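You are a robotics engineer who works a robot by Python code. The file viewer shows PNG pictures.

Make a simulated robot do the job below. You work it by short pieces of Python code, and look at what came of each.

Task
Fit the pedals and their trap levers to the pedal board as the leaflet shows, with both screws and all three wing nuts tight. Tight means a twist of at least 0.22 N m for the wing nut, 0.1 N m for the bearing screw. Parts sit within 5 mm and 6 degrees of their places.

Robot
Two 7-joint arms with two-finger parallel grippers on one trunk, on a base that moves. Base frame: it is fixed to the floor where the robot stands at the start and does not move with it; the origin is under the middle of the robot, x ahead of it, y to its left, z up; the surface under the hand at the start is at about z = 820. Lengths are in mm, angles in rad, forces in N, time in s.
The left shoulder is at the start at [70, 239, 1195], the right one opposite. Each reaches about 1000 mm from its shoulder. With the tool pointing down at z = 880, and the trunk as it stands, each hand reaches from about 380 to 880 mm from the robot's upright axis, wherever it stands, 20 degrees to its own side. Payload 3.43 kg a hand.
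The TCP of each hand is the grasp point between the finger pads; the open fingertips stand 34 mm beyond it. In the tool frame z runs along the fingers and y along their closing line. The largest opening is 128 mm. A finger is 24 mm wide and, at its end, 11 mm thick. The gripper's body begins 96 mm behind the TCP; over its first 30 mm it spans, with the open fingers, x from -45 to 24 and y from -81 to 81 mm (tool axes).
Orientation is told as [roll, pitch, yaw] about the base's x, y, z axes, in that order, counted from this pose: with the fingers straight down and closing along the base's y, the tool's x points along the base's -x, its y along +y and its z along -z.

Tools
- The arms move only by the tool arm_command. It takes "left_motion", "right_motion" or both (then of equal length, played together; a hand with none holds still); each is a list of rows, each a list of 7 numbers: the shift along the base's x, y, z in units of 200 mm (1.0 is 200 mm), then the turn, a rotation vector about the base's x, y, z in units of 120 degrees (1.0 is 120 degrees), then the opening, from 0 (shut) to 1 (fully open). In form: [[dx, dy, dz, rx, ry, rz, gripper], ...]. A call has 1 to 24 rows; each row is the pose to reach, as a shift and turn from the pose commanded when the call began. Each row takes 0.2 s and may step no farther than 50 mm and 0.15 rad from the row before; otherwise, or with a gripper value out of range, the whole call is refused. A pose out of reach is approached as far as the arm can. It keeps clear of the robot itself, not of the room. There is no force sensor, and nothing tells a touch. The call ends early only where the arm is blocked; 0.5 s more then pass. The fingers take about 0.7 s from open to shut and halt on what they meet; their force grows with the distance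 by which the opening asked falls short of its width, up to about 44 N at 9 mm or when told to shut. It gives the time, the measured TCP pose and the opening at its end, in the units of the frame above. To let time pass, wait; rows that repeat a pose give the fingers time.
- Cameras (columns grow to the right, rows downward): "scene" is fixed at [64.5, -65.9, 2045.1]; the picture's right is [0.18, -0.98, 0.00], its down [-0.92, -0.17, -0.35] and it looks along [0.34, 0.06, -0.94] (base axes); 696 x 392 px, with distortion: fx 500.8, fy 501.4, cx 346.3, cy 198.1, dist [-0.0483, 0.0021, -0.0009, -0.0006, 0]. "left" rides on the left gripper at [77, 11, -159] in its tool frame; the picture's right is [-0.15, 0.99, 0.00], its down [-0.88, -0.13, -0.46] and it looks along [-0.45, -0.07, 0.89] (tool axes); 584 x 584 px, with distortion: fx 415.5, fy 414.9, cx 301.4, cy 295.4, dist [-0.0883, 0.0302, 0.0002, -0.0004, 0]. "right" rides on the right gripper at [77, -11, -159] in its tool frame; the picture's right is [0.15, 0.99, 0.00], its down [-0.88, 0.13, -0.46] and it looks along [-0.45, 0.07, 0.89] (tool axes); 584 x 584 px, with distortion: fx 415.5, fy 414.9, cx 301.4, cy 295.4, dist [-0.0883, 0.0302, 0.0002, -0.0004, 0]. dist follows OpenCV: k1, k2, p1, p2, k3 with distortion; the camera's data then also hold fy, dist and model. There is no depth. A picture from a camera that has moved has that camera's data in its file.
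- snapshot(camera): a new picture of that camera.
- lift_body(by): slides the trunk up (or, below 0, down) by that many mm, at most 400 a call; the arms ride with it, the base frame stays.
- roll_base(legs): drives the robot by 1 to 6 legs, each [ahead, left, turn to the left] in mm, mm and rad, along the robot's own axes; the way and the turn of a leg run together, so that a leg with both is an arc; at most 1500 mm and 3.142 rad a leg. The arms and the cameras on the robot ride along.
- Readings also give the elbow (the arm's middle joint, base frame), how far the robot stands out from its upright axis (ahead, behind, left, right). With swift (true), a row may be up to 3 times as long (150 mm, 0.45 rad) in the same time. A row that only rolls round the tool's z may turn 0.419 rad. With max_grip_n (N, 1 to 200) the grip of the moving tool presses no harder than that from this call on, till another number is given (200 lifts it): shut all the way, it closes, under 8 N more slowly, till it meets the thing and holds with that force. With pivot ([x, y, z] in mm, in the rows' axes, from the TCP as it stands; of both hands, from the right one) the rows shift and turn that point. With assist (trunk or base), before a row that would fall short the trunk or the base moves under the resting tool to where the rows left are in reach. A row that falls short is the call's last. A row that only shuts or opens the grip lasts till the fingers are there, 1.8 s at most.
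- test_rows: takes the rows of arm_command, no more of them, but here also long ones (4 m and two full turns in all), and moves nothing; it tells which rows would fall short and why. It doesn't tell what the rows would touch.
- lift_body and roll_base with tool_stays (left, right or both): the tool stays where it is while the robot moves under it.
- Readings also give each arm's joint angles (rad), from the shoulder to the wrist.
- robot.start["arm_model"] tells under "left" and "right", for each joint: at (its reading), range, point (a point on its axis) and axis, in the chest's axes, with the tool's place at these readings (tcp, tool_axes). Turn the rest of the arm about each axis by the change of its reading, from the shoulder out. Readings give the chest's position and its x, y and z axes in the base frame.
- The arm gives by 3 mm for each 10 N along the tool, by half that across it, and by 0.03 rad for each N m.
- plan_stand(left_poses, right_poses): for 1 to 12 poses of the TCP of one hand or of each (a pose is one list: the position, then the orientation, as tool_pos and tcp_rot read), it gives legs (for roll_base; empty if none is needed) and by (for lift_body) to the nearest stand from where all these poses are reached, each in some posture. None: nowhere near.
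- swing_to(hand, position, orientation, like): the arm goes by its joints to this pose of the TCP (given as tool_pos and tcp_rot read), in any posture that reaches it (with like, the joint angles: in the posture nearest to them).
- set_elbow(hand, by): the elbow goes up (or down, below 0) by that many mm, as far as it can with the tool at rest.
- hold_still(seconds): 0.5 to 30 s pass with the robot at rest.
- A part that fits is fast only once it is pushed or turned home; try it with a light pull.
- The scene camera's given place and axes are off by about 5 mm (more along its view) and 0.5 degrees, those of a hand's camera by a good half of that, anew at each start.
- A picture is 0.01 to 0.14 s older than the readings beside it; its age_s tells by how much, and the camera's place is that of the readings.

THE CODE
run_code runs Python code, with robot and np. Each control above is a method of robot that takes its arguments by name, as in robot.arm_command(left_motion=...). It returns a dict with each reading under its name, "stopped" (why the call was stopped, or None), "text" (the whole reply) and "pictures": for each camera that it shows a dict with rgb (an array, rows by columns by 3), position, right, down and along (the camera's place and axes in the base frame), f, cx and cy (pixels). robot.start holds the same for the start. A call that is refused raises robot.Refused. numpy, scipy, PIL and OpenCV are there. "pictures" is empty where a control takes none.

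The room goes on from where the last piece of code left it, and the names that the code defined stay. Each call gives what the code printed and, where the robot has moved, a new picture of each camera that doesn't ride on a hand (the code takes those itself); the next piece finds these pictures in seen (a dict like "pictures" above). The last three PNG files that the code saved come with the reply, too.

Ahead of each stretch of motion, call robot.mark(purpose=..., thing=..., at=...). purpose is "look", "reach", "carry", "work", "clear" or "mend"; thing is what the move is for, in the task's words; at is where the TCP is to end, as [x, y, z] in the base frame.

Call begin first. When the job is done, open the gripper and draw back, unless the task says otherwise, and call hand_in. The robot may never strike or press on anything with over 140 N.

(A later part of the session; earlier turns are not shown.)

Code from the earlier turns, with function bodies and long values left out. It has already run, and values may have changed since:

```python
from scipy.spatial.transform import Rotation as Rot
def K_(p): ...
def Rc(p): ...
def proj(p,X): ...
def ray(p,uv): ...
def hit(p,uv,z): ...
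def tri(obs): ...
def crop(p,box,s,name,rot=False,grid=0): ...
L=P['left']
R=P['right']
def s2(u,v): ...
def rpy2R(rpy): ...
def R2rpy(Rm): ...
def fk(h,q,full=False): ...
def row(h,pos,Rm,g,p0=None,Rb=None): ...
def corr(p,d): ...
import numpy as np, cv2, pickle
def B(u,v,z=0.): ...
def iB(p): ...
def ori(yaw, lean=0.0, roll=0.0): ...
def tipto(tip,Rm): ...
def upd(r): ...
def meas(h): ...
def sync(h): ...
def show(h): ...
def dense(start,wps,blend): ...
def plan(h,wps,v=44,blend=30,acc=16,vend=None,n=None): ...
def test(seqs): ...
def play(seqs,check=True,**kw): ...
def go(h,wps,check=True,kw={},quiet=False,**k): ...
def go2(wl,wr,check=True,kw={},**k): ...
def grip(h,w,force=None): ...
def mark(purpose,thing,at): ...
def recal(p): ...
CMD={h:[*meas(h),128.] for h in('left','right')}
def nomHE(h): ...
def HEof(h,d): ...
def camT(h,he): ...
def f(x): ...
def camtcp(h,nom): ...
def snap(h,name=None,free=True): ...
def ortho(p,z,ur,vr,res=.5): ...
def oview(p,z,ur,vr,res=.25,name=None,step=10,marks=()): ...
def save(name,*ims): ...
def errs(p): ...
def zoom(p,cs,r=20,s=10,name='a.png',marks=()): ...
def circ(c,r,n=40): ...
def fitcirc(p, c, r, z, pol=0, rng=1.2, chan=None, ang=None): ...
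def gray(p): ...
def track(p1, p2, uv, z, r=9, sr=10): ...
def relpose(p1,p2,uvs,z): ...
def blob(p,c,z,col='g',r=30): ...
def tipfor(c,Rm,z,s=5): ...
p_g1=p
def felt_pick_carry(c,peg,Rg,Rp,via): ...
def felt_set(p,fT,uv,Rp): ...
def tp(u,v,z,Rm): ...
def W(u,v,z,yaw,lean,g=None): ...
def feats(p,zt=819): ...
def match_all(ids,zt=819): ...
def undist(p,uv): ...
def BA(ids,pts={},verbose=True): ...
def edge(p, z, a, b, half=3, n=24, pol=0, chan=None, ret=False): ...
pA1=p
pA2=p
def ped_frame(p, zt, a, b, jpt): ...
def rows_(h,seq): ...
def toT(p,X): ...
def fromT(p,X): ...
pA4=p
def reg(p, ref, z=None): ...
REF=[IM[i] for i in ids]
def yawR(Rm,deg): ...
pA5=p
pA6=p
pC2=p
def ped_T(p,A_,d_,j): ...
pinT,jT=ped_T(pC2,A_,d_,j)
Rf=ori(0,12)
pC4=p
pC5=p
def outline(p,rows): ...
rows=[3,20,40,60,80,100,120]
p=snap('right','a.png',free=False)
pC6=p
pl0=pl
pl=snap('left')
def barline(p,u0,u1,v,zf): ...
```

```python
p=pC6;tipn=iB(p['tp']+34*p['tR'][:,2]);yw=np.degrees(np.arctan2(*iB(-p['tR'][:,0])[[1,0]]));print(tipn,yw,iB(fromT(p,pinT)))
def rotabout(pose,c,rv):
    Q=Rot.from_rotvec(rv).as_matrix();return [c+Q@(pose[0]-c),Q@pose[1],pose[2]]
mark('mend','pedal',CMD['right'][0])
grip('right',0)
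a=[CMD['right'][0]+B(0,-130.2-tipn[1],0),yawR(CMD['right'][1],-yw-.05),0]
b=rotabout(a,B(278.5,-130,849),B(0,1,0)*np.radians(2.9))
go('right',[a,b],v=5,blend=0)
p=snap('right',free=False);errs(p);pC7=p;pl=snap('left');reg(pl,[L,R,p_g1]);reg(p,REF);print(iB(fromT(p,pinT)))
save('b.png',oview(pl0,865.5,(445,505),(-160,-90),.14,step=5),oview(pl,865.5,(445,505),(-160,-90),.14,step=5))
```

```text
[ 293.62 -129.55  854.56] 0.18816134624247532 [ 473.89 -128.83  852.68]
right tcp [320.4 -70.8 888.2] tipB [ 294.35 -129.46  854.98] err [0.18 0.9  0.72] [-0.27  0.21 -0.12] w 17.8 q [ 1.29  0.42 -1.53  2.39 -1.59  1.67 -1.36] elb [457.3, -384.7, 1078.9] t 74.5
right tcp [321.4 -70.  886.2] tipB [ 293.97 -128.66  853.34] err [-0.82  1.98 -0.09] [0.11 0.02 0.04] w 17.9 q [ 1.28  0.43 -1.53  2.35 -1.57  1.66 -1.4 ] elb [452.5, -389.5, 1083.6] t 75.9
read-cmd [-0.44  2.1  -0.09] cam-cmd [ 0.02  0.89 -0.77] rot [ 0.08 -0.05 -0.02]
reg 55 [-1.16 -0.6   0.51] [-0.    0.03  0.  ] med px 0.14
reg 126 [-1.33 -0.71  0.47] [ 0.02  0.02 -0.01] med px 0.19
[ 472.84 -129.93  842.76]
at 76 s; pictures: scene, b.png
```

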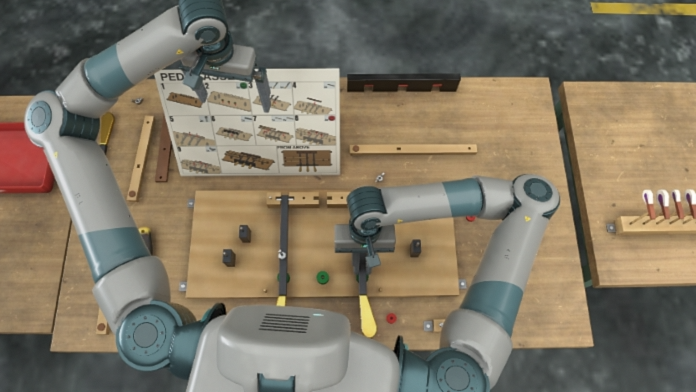

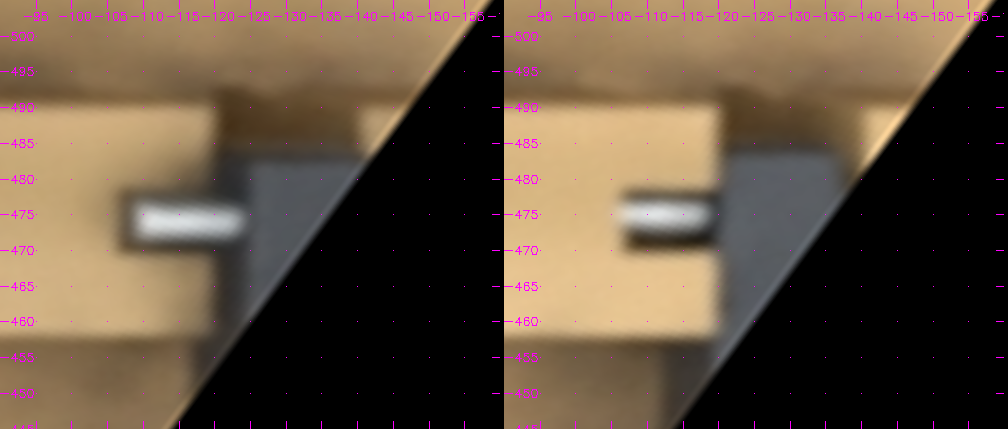

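```python
mark('clear','pedal',W(480,-250,1000,-45,25)[0])
grip('right',40)
t0=CMD['right'][0].copy()
wr=[[t0+[0,0,125],None,44],W(480,-250,1000,-45,25,90)]
wl=[W(590,400,1095,55,5,90),W(570,530,1000,110,15,60)]
mark('reach','pedal',W(585,560,820,180,12)[0])
go2(wl,wr)
pr=snap('right','b.png');reg(pr,REF);pR1=pr
p=snap('left','a.png');errs(p);pB0=p
```

```text
right tcp [322.1 -71.9 886.5] tipB [ 294.23 -130.67  853.66] err [-0.12  0.08  0.21] [ 0.03  0.12 -0.06] w 39.7 q [ 1.28  0.43 -1.53  2.35 -1.57  1.66 -1.4 ] elb [458.0, -385.2, 1081.4] t 76.5
left tcp [ 455.6  631.3 1035.3] tipB [ 568.33  527.04 1002.44] err [-1.05 -3.27  2.46] [ 0.09  0.05 -0.03] w 60.9 q [ 1.73  1.6  -1.54  1.66 -1.34  1.61 -0.96] elb [87.8, 669.3, 1200.8] t 81.4
right tcp [ 529.9 -164.  1031.3] tipB [ 480.04 -249.93 1000.38] err [-0.18  0.18  0.49] [-0.24 -0.35 -0.13] w 89.6 q [ 1.48  0.7  -1.3   1.77 -1.16  1.74 -1.4 ] elb [418.2, -490.8, 1175.0] t 81.4
reg 78 [1.04 0.6  0.09] [ 0.05  0.04 -0.01] med px 0.11
read-cmd [-1.65 -3.02  2.46] cam-cmd [-2.92 -1.1   0.39] rot [ 0.08  0.04 -0.03]
at 81 s; pictures: scene, b.png, a.png
```

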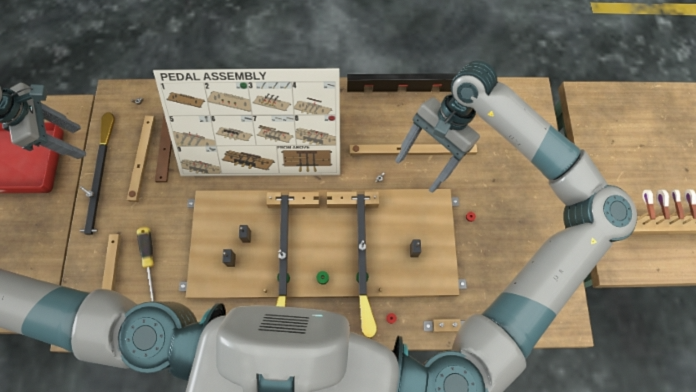

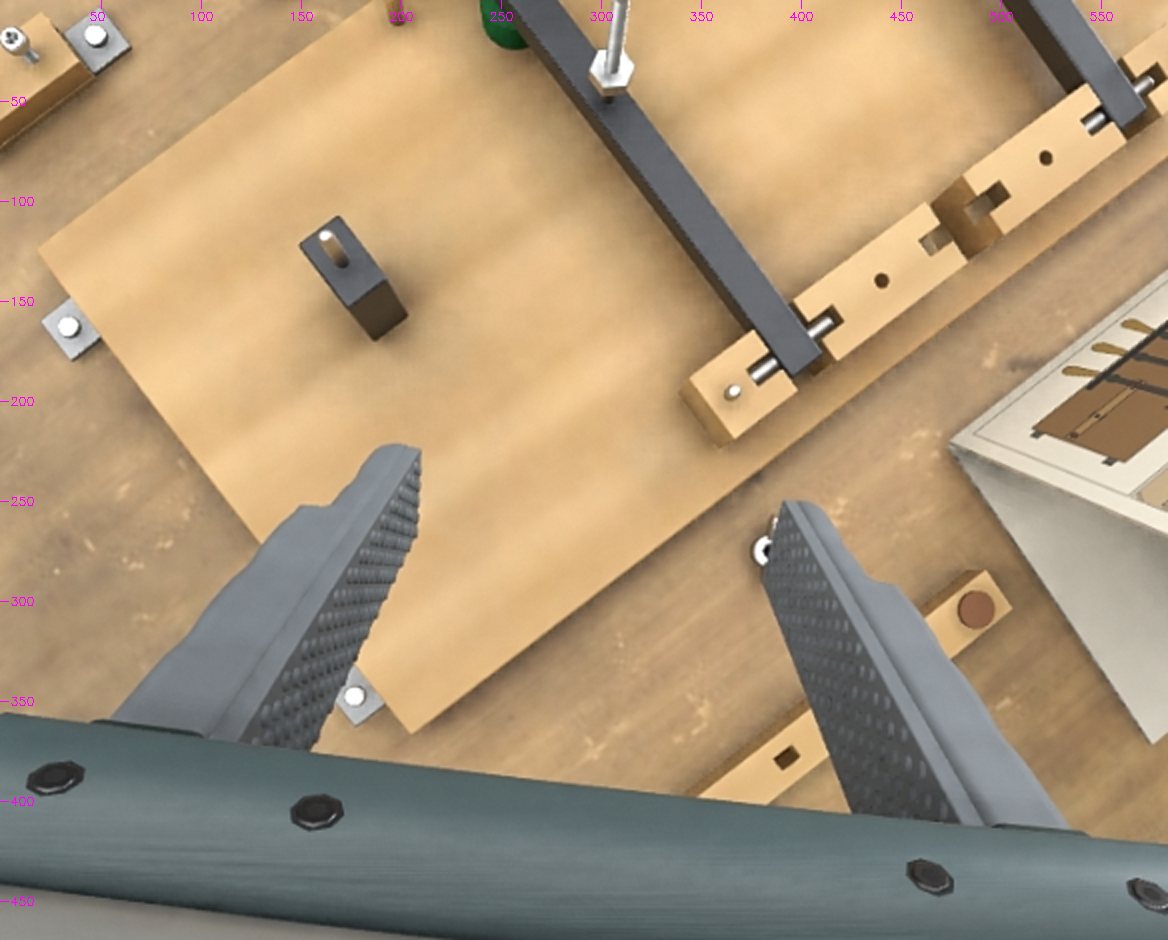

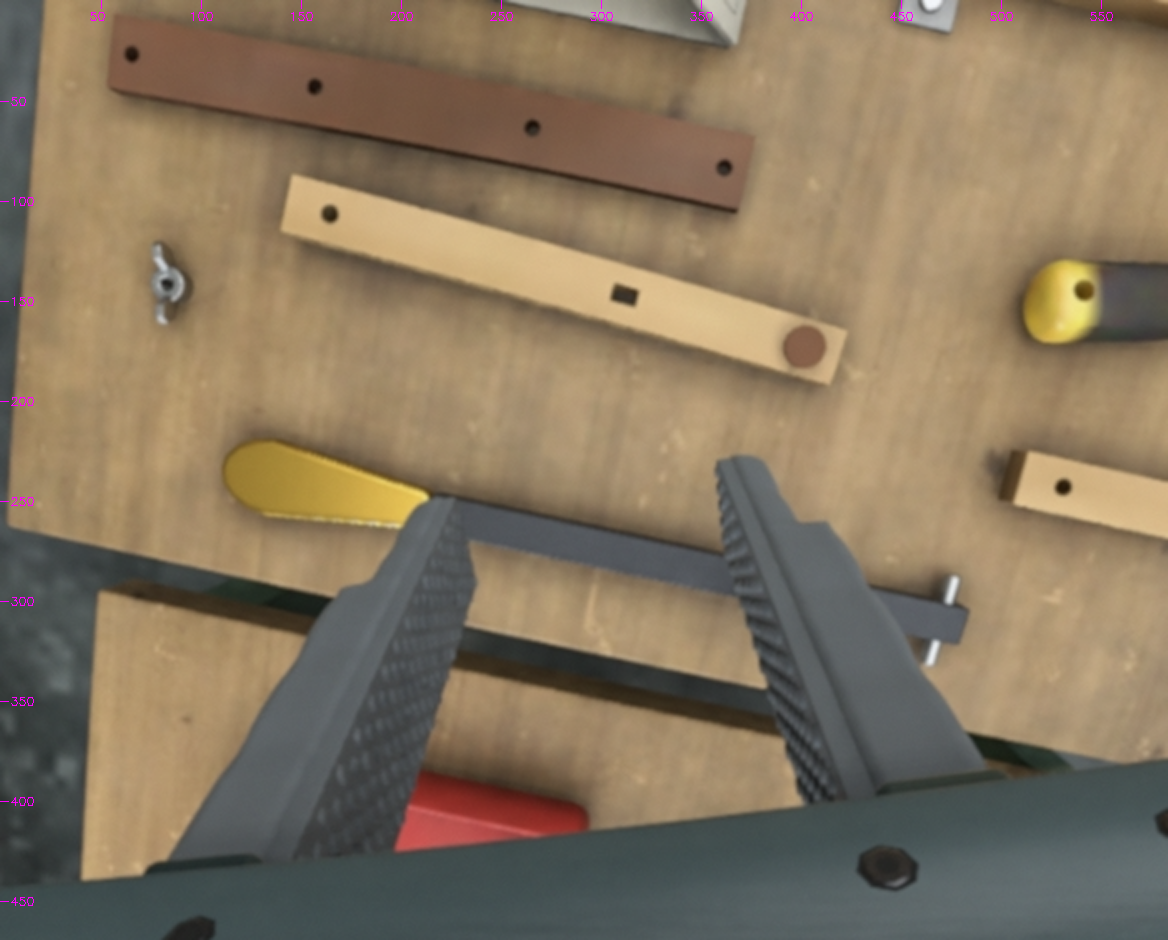

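```python
plC=pl
print(iB(tri([(pR1,s2(1140,112)),(plC,proj(plC,B(484,68.5,862))[0])])[0]))
save('a.png',oview(pR1,865.5,(440,505),(-180,110),.2,step=10))
save('b.png',oview(plC,865.5,(440,505),(-180,110),.2,step=10))
oview(pB0,828,(330,850),(330,620),.45,step=20,name='c.png');
```

```text
[483.71  68.08 860.19]
at 81 s; pictures: a.png, b.png, c.png
```

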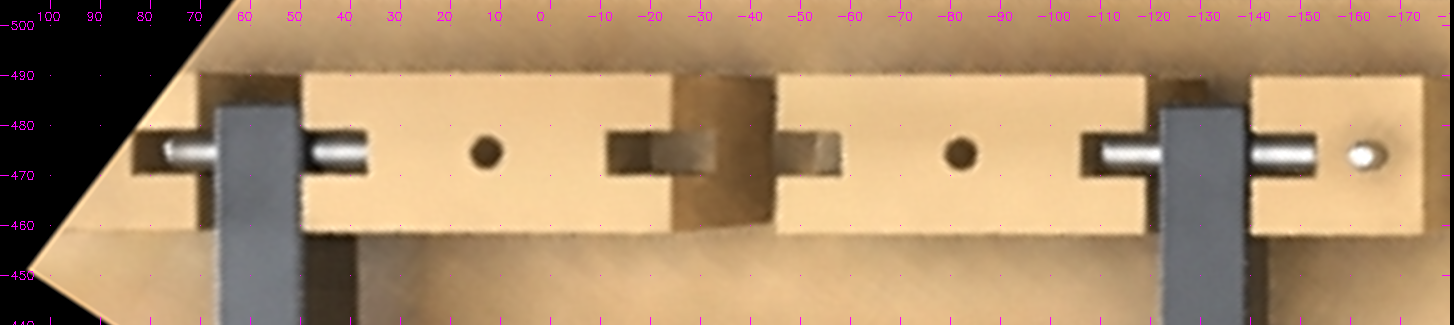

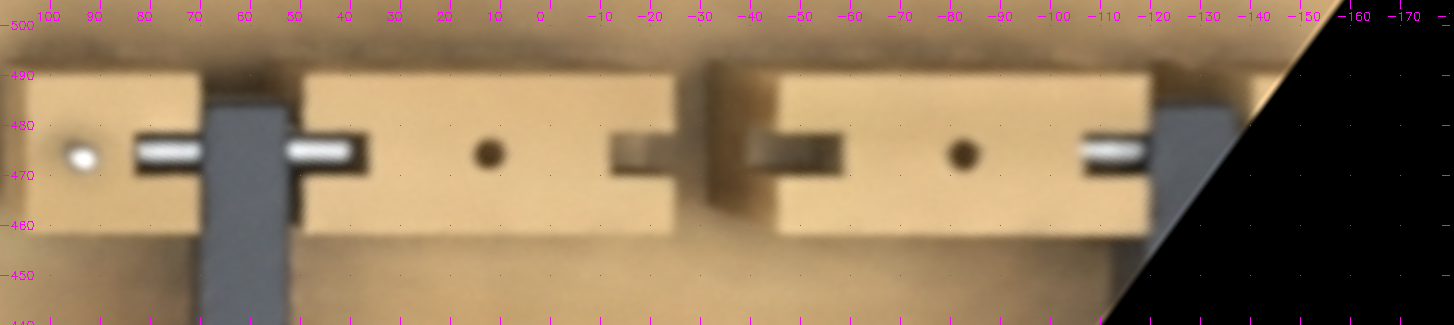

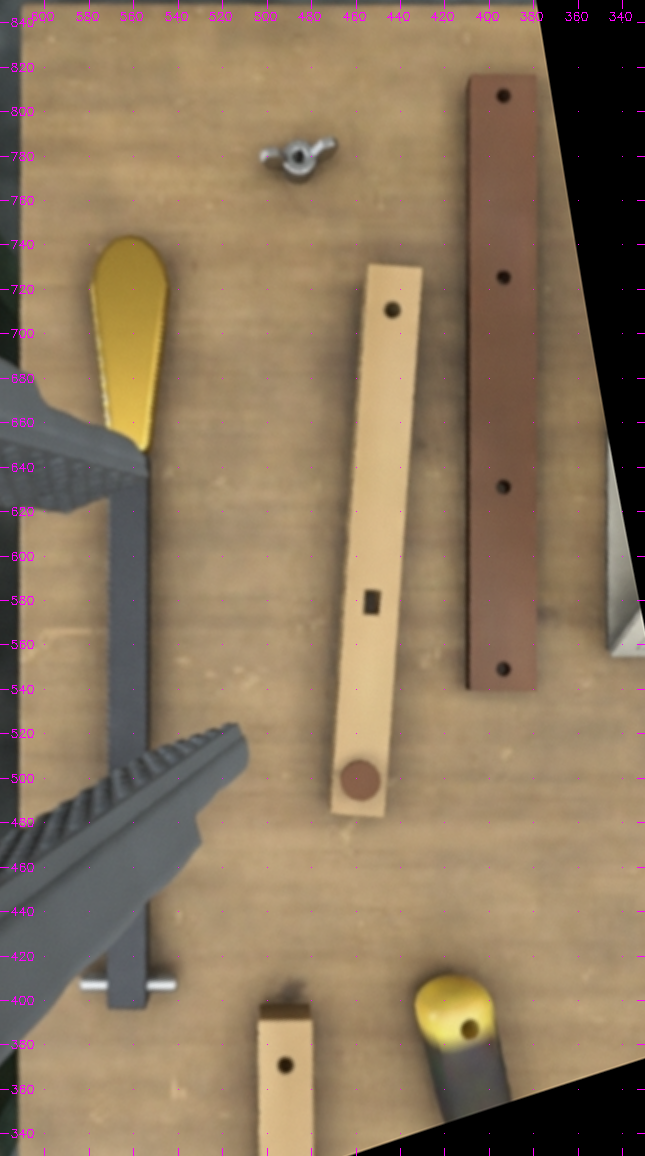

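```python
go('left',[W(586,562.3,935,160,12,46),W(586,562.3,872,180,12,42)])
p=snap('left','a.png');errs(p);pB1=p
A_,d_,j,j2=ped_frame(p,828,(560,562.3),(641,562.3),(645.5,562.3))
oview(p,828,(520,680),(530,600),.2,step=10,name='b.png');
```

```text
left tcp [463.5 661.9 907.7] tipB [585.77 563.78 874.42] err [-0.4   1.49  2.44] [-0.15  0.17  0.03] w 42.9 q [ 1.49  1.62 -1.64  1.77 -1.67  1.22  0.36] elb [78.1, 669.1, 1192.1] t 84.6
read-cmd [-0.12  1.54  2.44] cam-cmd [-0.04  0.43  1.34] rot [-0.07  0.13  0.08]
widths 17.894488253789973 15.72720718663777 dir 0.5159614052092687 j (array([645.28, 568.3 ]), array([645.5, 556.3])) (array([647.77, 556.3 ]), array([647.65, 568.3 ]))
at 85 s; pictures: scene, a.png, b.png
```

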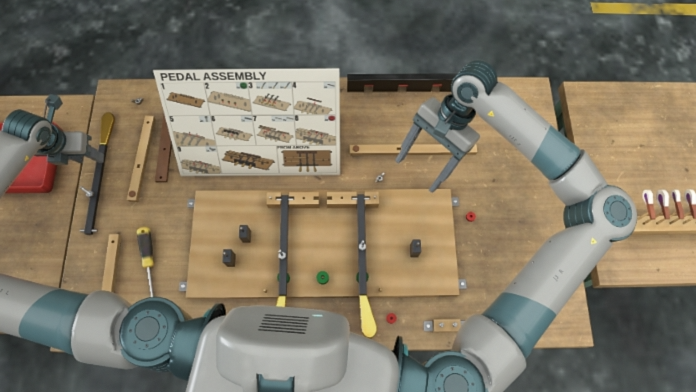

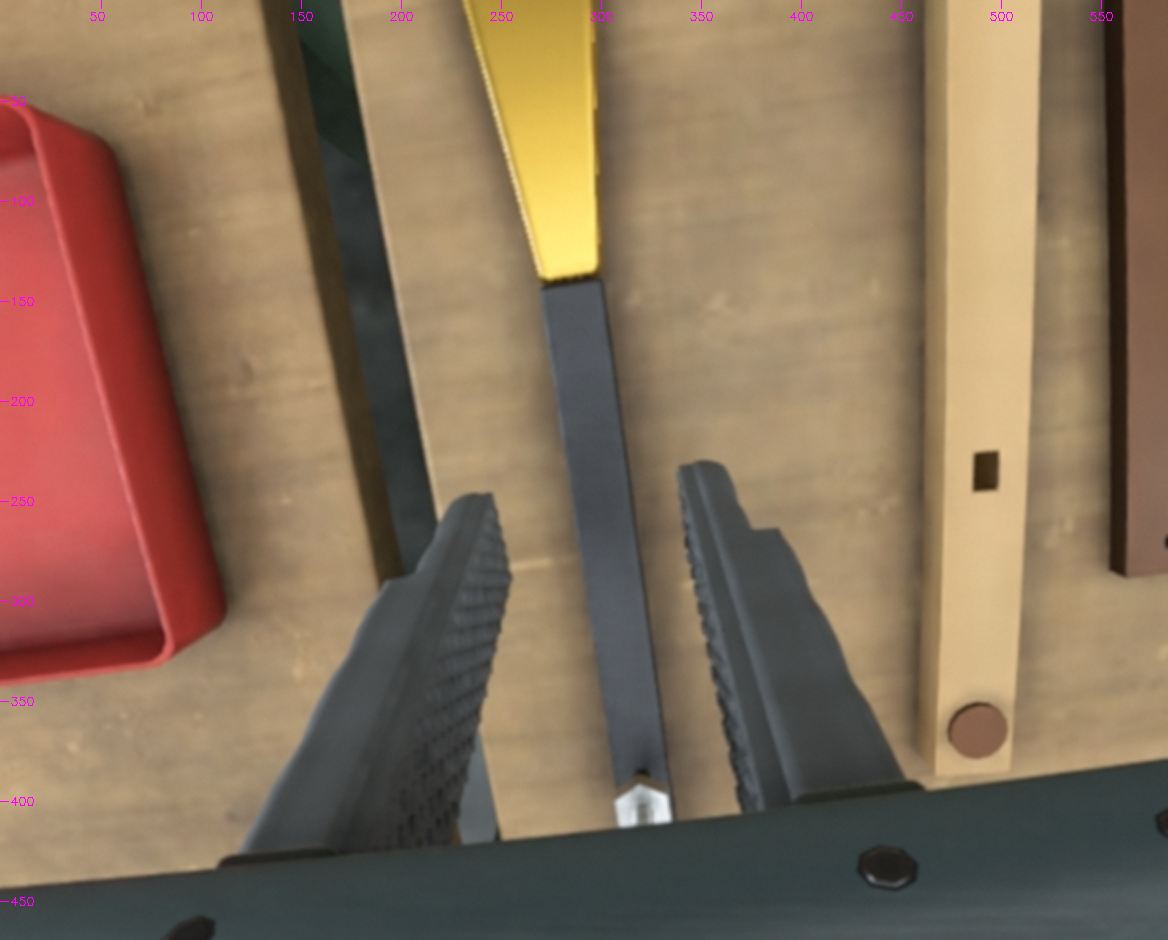

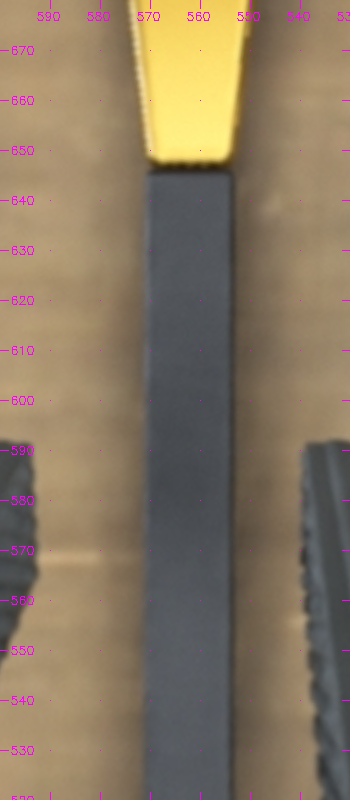

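```python
go('left',[W(586.3,562.2,845,180,12,38),W(586.3,562.2,819.5,180,12,36)],v=25,blend=10)
grip('left',0,200)
p=snap('left','a.png',free=False);errs(p);pB2=p
A_,d_,j,j2=ped_frame(p,828,(600,562.3),(641,562.3),(645.5,562.3))
oview(p,828,(520,680),(530,600),.2,step=10,name='b.png');
print(iB(p['tp']+34*p['tR'][:,2]),np.degrees(np.arctan2(*iB(p['tR'][:,1])[[1,0]])))
t0=CMD['left'][0].copy()
wps=[[t0+[0,0,120],None,0],W(470,500,960,140,12,0),W(390,280,975,60,12,0),W(365,40,970,5,12,0),W(330,-35,945,0,12,0),W(294,-35,905,0,12,0),W(294,-35,878,0,12,0)]
s=plan('left',wps,v=40);print(len(s),test({'left':s}))
for q in s[::2]:
    t=q[0]+34*q[1][:,2];x=q[1][:,0].copy();x[2]=0;x/=np.linalg.norm(x);print(iB(t),iB(t+158*x)[:2],iB(t-190*x)[:2])
```

```text
left tcp [463.4 660.8 854.5] tipB [585.5  562.73 821.23] err [-0.82  0.44  1.74] [-0.08  0.13 -0.13] w 37.0 q [ 1.4   1.59 -1.7   1.74 -1.7   1.08  0.37] elb [92.9, 666.6, 1188.9] t 85.8
left tcp [463.2 660.9 854.5] tipB [585.22 562.86 821.21] err [-1.02  0.54  1.74] [-0.17  0.29  0.03] w 17.4 q [ 1.4   1.59 -1.7   1.74 -1.7   1.08  0.37] elb [92.9, 666.6, 1188.9] t 86.3
read-cmd [-0.9   0.72  1.74] cam-cmd [ 0.09 -0.25  2.47] rot [-0.12  0.28  0.06]
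widths 16.05833047662884 16.14998507844848 dir -0.08729352900169858 j (array([645.42, 568.3 ]), array([645.52, 556.3 ])) (array([647.75, 556.3 ]), array([647.75, 568.3 ]))
[585.73 562.37 821.57] -89.94437029402356
34 every row is in reach
[586.3  562.2  835.28] [744.3 562.2] [396.3 562.2]
[586.3  562.2  906.29] [744.3 562.2] [396.3 562.2]
[556.66 546.09 944.78] [712.12 517.83] [369.72 580.06]
[516.9  524.73 951.8 ] [661.24 460.46] [343.33 602.01]
[477.59 503.   958.69] [602.61 406.38] [327.26 619.19]
[458.87 467.89 962.14] [557.44 344.41] [340.33 616.38]
[445.27 429.6  964.71] [511.79 286.29] [365.27 601.94]
[431.5  391.68 967.27] [462.19 236.69] [394.59 578.06]
[417.65 354.15 969.84] [410.76 196.3 ] [425.93 543.96]
[403.82 317.02 972.41] [359.74 165.29] [456.82 499.47]
[390.73 278.08 974.63] [311.97 141.11] [485.44 442.79]
[383.35 220.31 973.76] [274.39 105.88] [514.37 357.9 ]
[376.92 160.45 972.52] [243.96  75.09] [536.8  263.11]
[370.83 100.82 971.27] [221.44  49.37] [550.48 162.69]
[361.94  37.41 967.6 ] [204.71  21.9 ] [551.03  56.06]
[328.78 -27.77 942.31] [170.79 -29.1 ] [518.77 -26.17]
[294.   -35.   889.05] [136. -35.] [484. -35.]
at 86 s; pictures: scene, a.png, b.png
```

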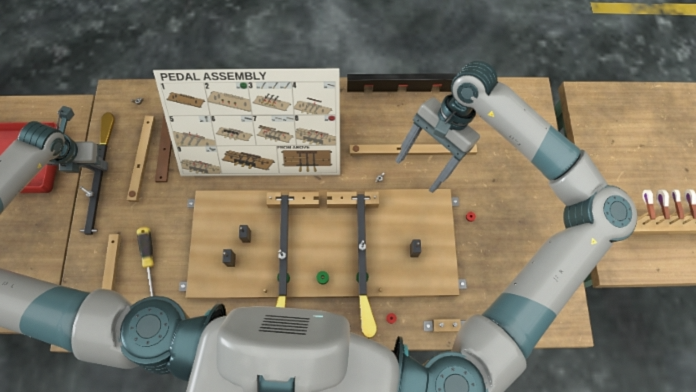

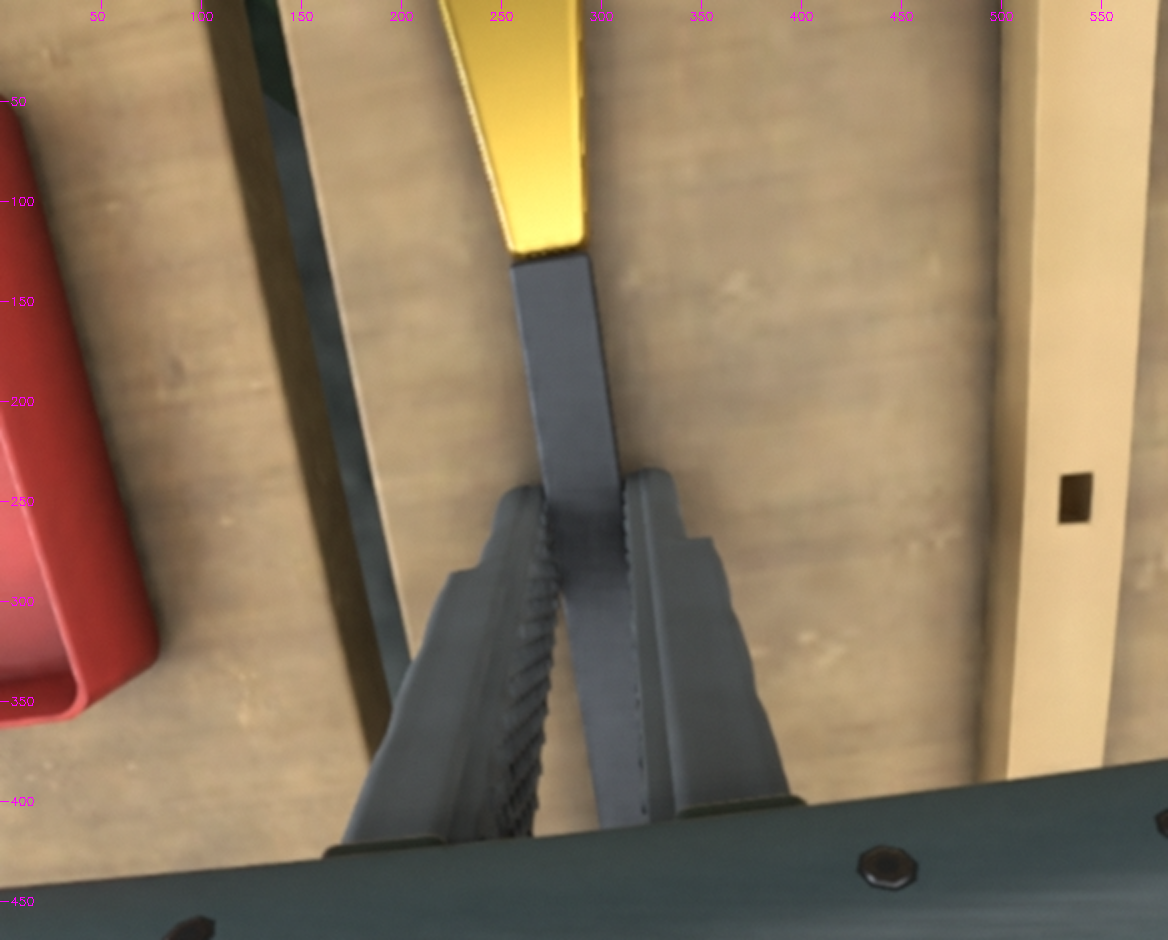

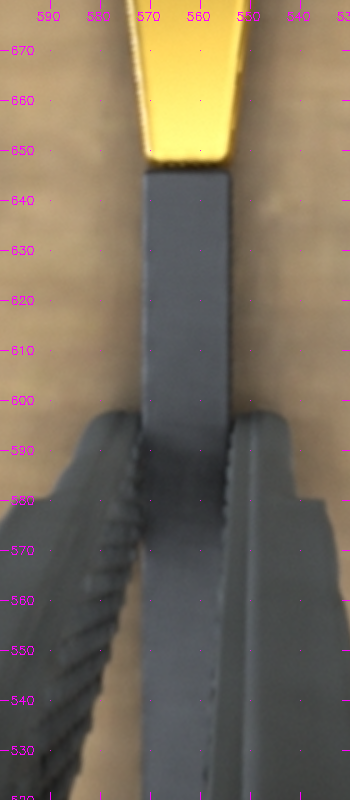

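```python
pinT,jT=toT(pB2,B(646.3-240,562.5,822)),toT(pB2,B(646.3,562.6,828));print(pinT,jT)
end=B(474.3,-35,877)-Rf@pinT
mark('carry','pedal',end-[0,0,22])
wps[-2:]=[[end+[0,0,27],Rf,0],[end,Rf,0]]
go('left',wps,v=40)
p=snap('left','a.png');errs(p);pB4=p;pr=snap('right');reg(p,REF);reg(pr,REF);print(iB(fromT(p,pinT)),iB(fromT(p,jT)))
zp=fromT(p,pinT)[2]
save('b.png',oview(p,849,(220,310),(-65,-5),.12,step=5),oview(p,zp+6,(220,310),(-65,-5),.12,step=5))
save('c.png',oview(pr,865.5,(445,505),(-70,10),.15,step=5),oview(pr,zp,(445,505),(-70,10),.15,step=5),oview(pr,zp+6,(445,505),(-70,10),.15,step=5))
```

```text
[-175.6    -0.3    -2.85] [60.61 -0.16 40.01]
left tcp [304.3  21.  908.1] tipB [295.76 -36.19 874.85] err [ 1.19 -1.22 -2.62] [-0.07  0.08  0.26] w 17.5 q [ 1.46  0.31 -1.65  2.4  -1.57  1.44 -0.88] elb [486.7, 340.7, 1147.1] t 95.2
read-cmd [ 0.94 -1.42 -2.62] cam-cmd [ 0.11 -0.97 -2.25] rot [-0.03  0.11  0.25]
reg 50 [-0.63 -0.44 -0.57] [-0.13  0.01 -0.08] med px 0.39
reg 86 [ 1.27 -0.43  0.07] [0.05 0.02 0.05] med px 0.14
[473.95 -35.82 874.44] [234.   -36.37 882.14]
at 95 s; pictures: scene, a.png, b.png, c.png
```

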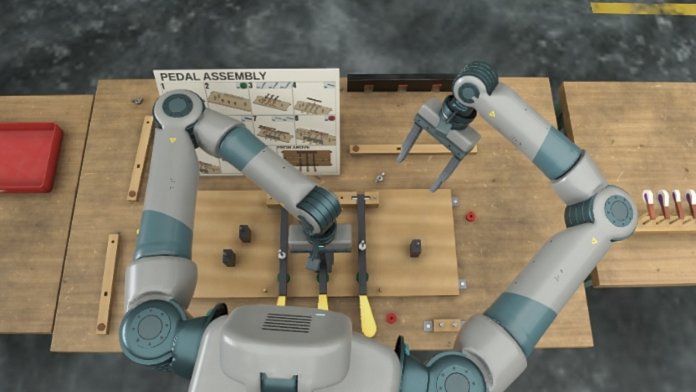

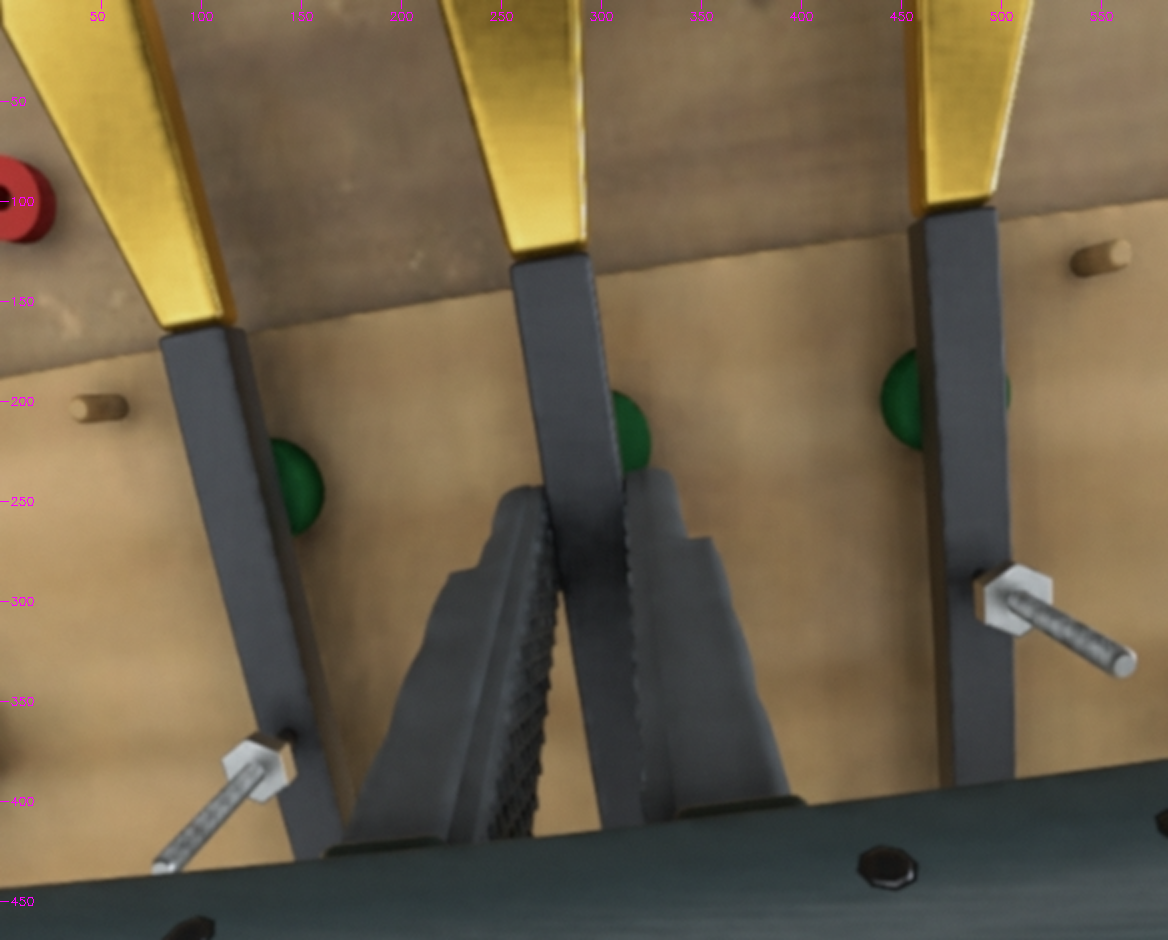

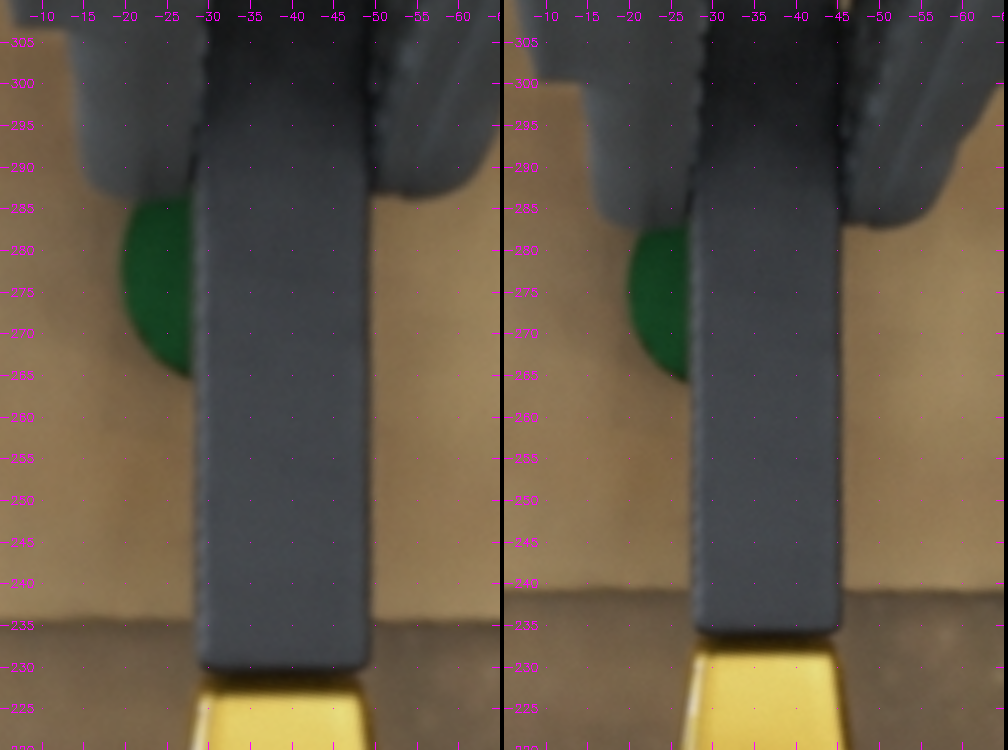

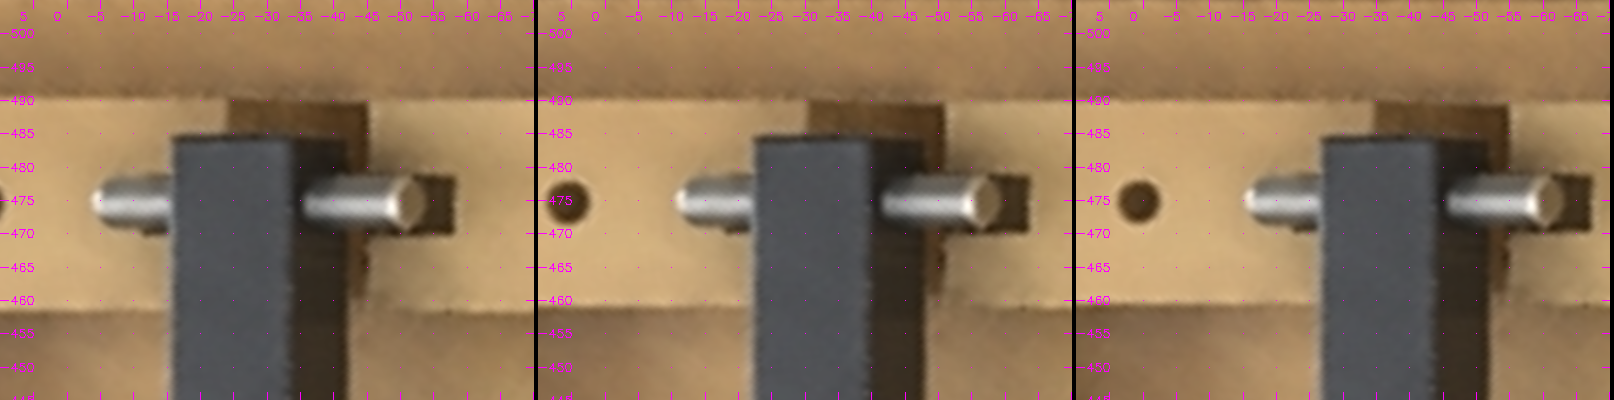

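```python
t0=CMD['left'][0].copy();Rn=yawR(CMD['left'][1],-.28)
go('left',[[t0+B(-.3,1.7,-1.5),Rn,0],[t0+B(-.3,1.7,-7),Rn,0]],v=5,blend=0)
p=snap('left',free=False);errs(p);pr=snap('right');reg(p,REF);reg(pr,REF);print(iB(fromT(p,pinT)),iB(fromT(p,jT)))
zp=fromT(p,pinT)[2]
save('c.png',oview(pr,865.5,(445,505),(-70,10),.15,step=5),oview(pr,zp,(445,505),(-70,10),.15,step=5),oview(pr,zp+6,(445,505),(-70,10),.15,step=5))
```

```text
left tcp [302.3  22.4 902.7] tipB [293.99 -34.4  869.47] err [-0.69 -0.72  0.6 ] [-0.15  0.18 -0.02] w 17.5 q [ 1.45  0.32 -1.66  2.4  -1.58  1.44 -0.89] elb [484.3, 341.7, 1139.6] t 96.0
read-cmd [-0.81 -0.58  0.6 ] cam-cmd [-1.13  0.27  1.34] rot [-0.03  0.19 -0.03]
reg 54 [0.49 0.34 0.04] [ 0.02 -0.01 -0.1 ] med px 0.3
reg 87 [ 1.34 -0.12  0.1 ] [0.05 0.02 0.05] med px 0.14
[473.75 -35.15 868.84] [233.82 -33.29 876.79]
at 96 s; pictures: scene, c.png
```

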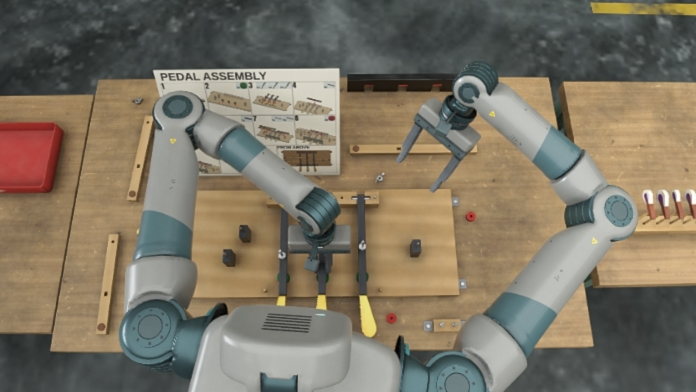

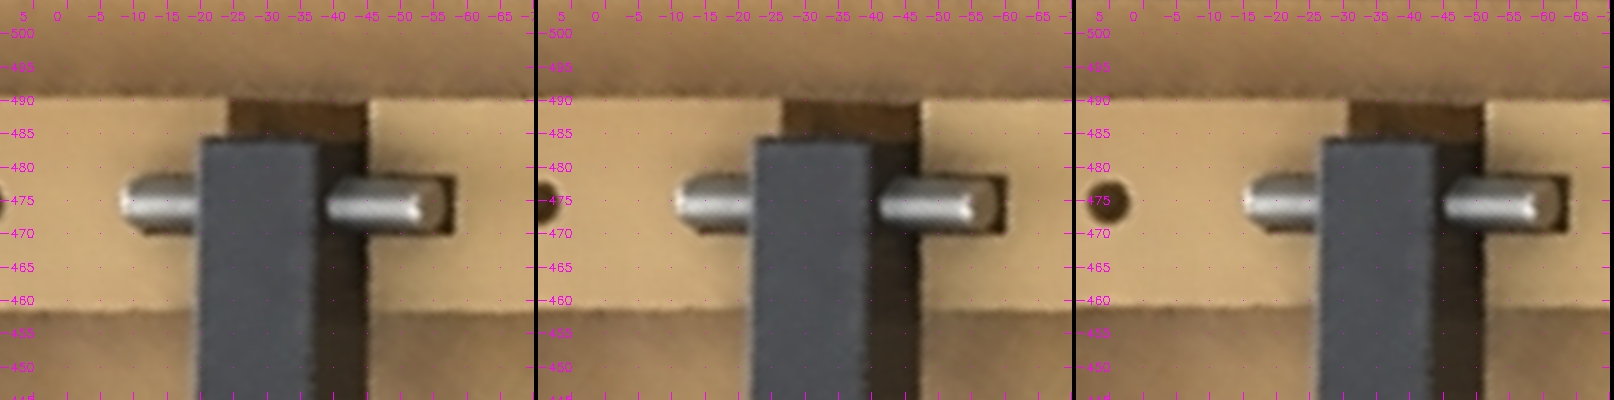

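```python
t0=CMD['left'][0].copy()
go('left',[[t0+B(0,0.1,-15.5),Rn,0]],v=6,blend=0)
p=snap('left',free=False);errs(p);pr=snap('right');reg(p,REF);reg(pr,REF);print(iB(fromT(p,pinT)),iB(fromT(p,jT)))
save('c.png',oview(pr,865.5,(440,505),(-180,110),.2,step=10))
```

```text
left tcp [302.8  23.7 889.1] tipB [294.95 -33.12 855.82] err [-0.17  0.48  2.5 ] [ 0.09 -0.18 -0.05] w 17.5 q [ 1.43  0.31 -1.68  2.39 -1.62  1.43 -0.89] elb [483.5, 340.1, 1129.1] t 97.0
read-cmd [-0.08  0.51  2.5 ] cam-cmd [-0.8   0.62  2.2 ] rot [ 0.09 -0.2  -0.05]
reg 39 [-0.33 -0.37 -0.07] [-0.   -0.   -0.01] med px 0.63
reg 87 [1.38 0.2  0.2 ] [0.02 0.03 0.05] med px 0.13
[473.69 -34.78 855.76] [233.71 -33.22 862.11]
at 97 s; pictures: scene, c.png
```

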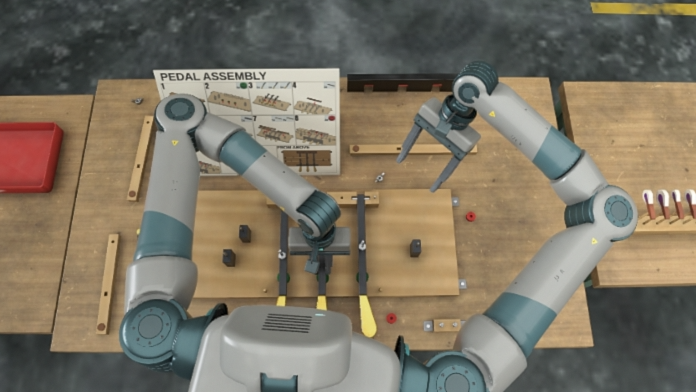

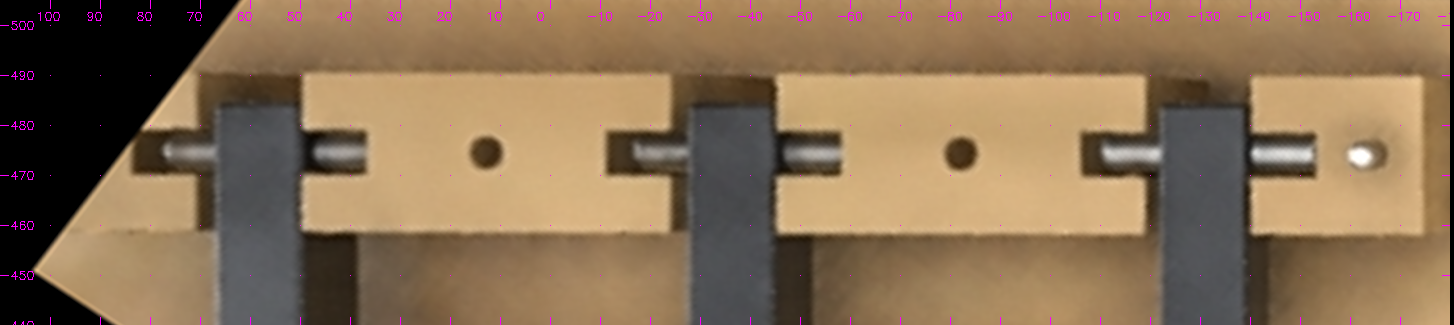

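```python
def hitT(p,uv,ax,val):
    o=toT(p,p['position']);d=ray(p,uv)[0]@p['tR'];return o+d*(val-o[ax])/d[ax]
for uv in[(516,461),(500,458),(478,461),(466,478),(451,520),(421,521),(385,600),(345,675),(310,745),(293,747),(402,762),(692,487),(720,490),(737,505),(760,566),(785,571),(850,700),(902,815),(915,820),(815,808)]: print(uv,hitT(pA1,s2(*uv),0,12))
print(iB(hit(pB0,s2(737,44),818)),iB(hit(pB0,s2(510,3),818)),iB(hit(L,s2(937,111),819)))
for nm,o in {'caphole':[(pB0,s2(724,167)),(L,s2(1039,62))],'caphole2':[(pB0,s2(532,127)),(L,s2(1059,230))],'capc':[(pB0,s2(737,210)),(pB1,s2(1127,574)),(L,s2(1068,33))],'leafc':[(pB0,s2(737,44)),(L,s2(937,111))],'levpad':[(pB0,s2(804,346)),(pB1,s2(977,730))]}.items(): X,e=tri(o);print(nm,iB(X),e)
S2=snap('scene');print([iB(hit(S2,(153,69.5),z)) for z in(1060,1070)],[iB(hit(S2,(339,68),z)) for z in(1060,1070)])
print(iB(tri([(S2,(339,68)),(L,s2(410,850))])[0]))
```

```text
(516, 461) [ 12.   -21.55  32.45]
(500, 458) [ 12.   -25.49  33.04]
(478, 461) [ 12.   -30.25  28.65]
(466, 478) [ 12.   -31.29  16.12]
(451, 520) [ 12.   -30.7   -8.46]
(421, 521) [ 12.   -36.15 -10.89]
(385, 600) [ 12.   -35.59 -43.7 ]
(345, 675) [ 12.   -36.01 -65.69]
(310, 745) [ 12.   -36.08 -81.07]
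(293, 747) [ 12.   -37.88 -81.83]
(402, 762) [ 12.   -24.87 -82.08]
(692, 487) [12.   21.58 31.53]
(720, 490) [12.   28.68 32.3 ]
(737, 505) [12.   31.58 23.24]
(760, 566) [ 12.    31.15 -10.56]
(785, 571) [ 12.    36.15 -11.34]
(850, 700) [ 12.    37.21 -56.24]
(902, 815) [ 12.    37.09 -81.64]
(915, 820) [ 12.    38.58 -82.35]
(815, 808) [ 12.    25.61 -81.99]
[554.31 340.73 818.  ] [651.75 342.84 818.  ] [555.48 342.25 819.  ]
caphole [549.06 392.84 825.93] [0.05, 0.05]
caphole2 [631.58 392.76 825.95] [0.13, 0.13]
capc [540.48 408.14 826.89] [1.02, 0.65, 0.49]
leafc [554.89 341.75 820.51] [0.52, 0.52]
levpad [500.69 458.82 836.95] [0.05, 0.05]
[array([ 723.39,  351.08, 1060.  ]), array([ 716.55,  346.63, 1070.  ])] [array([ 723.49,  -81.84, 1060.  ]), array([ 716.65,  -81.9 , 1070.  ])]
[851.88 -79.12 888.82]
at 97 s; pictures: none, as the robot has not moved
```

```python
mark('clear','pedal',CMD['left'][0]+[0,0,95])
grip('left',40)
mark('reach','bearing cap',W(636,392.8,822,180,25)[0])
t0=CMD['left'][0].copy()
go('left',[[t0+[0,0,125],None,44],W(400,200,985,70,20,46),W(500,385,955,160,25,47),W(600,393,905,180,25,47),W(631,393,868,180,25,47)],blend=25)
p=snap('left','a.png');errs(p);pK1=p
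pr=snap('right');reg(pr,REF);pR2=pr
save('c.png',oview(pr,865.5,(440,505),(-180,110),.2,step=10))
```

```text
left tcp [303.4  21.4 888.4] tipB [295.11 -35.42 855.12] err [ 0.43 -1.82  1.8 ] [ 0.2  -0.16 -0.08] w 39.4 q [ 1.43  0.31 -1.69  2.39 -1.62  1.43 -0.89] elb [482.9, 342.4, 1130.7] t 97.5
Traceback (most recent call last):
  File "code51", line 6, in <module>
    go('left',[[t0+[0,0,125],None,44],W(400,200,985,70,20,46),W(500,385,955,160,25,47),W(600,393,905,180,25,47),W(631,393,868,180,25,47)],blend=25)
    ~~^^^^^^^^^^^^^^^^^^^^^^^^^^^^^^^^^^^^^^^^^^^^^^^^^^^^^^^^^^^^^^^^^^^^^^^^^^^^^^^^^^^^^^^^^^^^^^^^^^^^^^^^^^^^^^^^^^^^^^^^^^^^^^^^^^^^^^^^^^^^^
RuntimeError: left hand would fall short: row 4, 5 (row 4: joint 4 at its end (1 is at the shoulder); short by 10.0 mm and 0.052 rad; another posture of the arm reaches the last pose; with assist the robot looks for a place from which the rows are in reach)
at 98 s; pictures: scene
```

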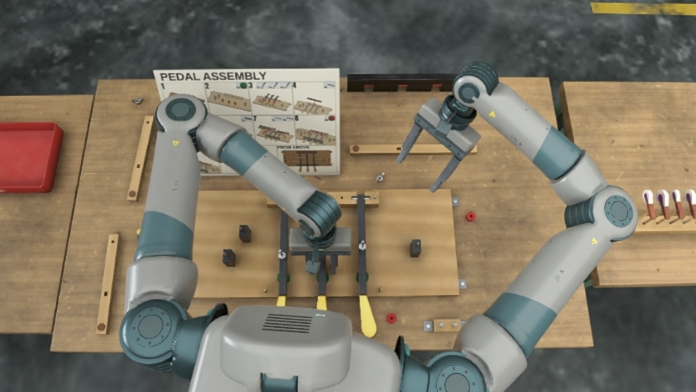

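```python
wps=[[t0+[0,0,125],None,44],W(400,60,990,20,15,45),W(490,260,985,90,20,46),W(545,390,955,165,25,47),W(610,393,905,180,25,47),W(631,393,868,180,25,47)]
s=plan('left',wps,blend=25);print(len(s),test({'left':s}))
def leaf_clear(s):
    # least distance of the hand's main points to the leaflet sheet
    a=np.array([554,820.]);b=np.array([717,1070.]);best=1e9
    for pz,Rm,g in s:
        pts=[[x,y,z] for x in(-45,24) for y in(-81,81) for z in(-96,-130)]+[[x,y,34] for x in(-12,12) for y in(-g/2-10,g/2+10)]+[[x,y,-40] for x in(-12,12) for y in(-g/2-15,g/2+15)]+[[x,y,z] for x in(60,100) for y in(-32,32) for z in(-140,-185)]
        X=iB(pz+np.array(pts)@Rm.T);t=np.clip((X[:,[0,2]]-a)@(b-a)/((b-a)@(b-a)),0,1);d1=np.linalg.norm(X[:,[0,2]]-a-t[:,None]*(b-a),axis=1);dv=np.maximum(0,np.maximum(X[:,1]-343,-83-X[:,1]))
        best=min(best,np.hypot(d1,dv).min())
    return best
print(leaf_clear(s),leaf_clear([W(631,393,822,180,25,47)]))
go('left',wps,blend=25)
p=snap('left','a.png');errs(p);pK1=p
pr=snap('right');reg(pr,REF);pR2=pr
save('c.png',oview(pr,865.5,(440,505),(-180,110),.2,step=10))
```

```text
30 every row is in reach
16.76117629954681 12.861213803073857
left tcp [531.9 502.1 899. ] tipB [630.54 394.08 868.17] err [-0.62  0.99  0.19] [ 0.04  0.08 -0.15] w 46.6 q [ 1.33  1.45 -1.56  2.1  -2.08  1.12  0.97] elb [150.9, 661.8, 1182.7] t 105.3
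read-cmd [-0.42  1.09  0.19] cam-cmd [-2.08 -0.25 -0.84] rot [ 0.04  0.15 -0.09]
reg 82 [ 1.42  0.14 -0.37] [-0.02  0.04  0.05] med px 0.13
at 105 s; pictures: scene, a.png, c.png
```

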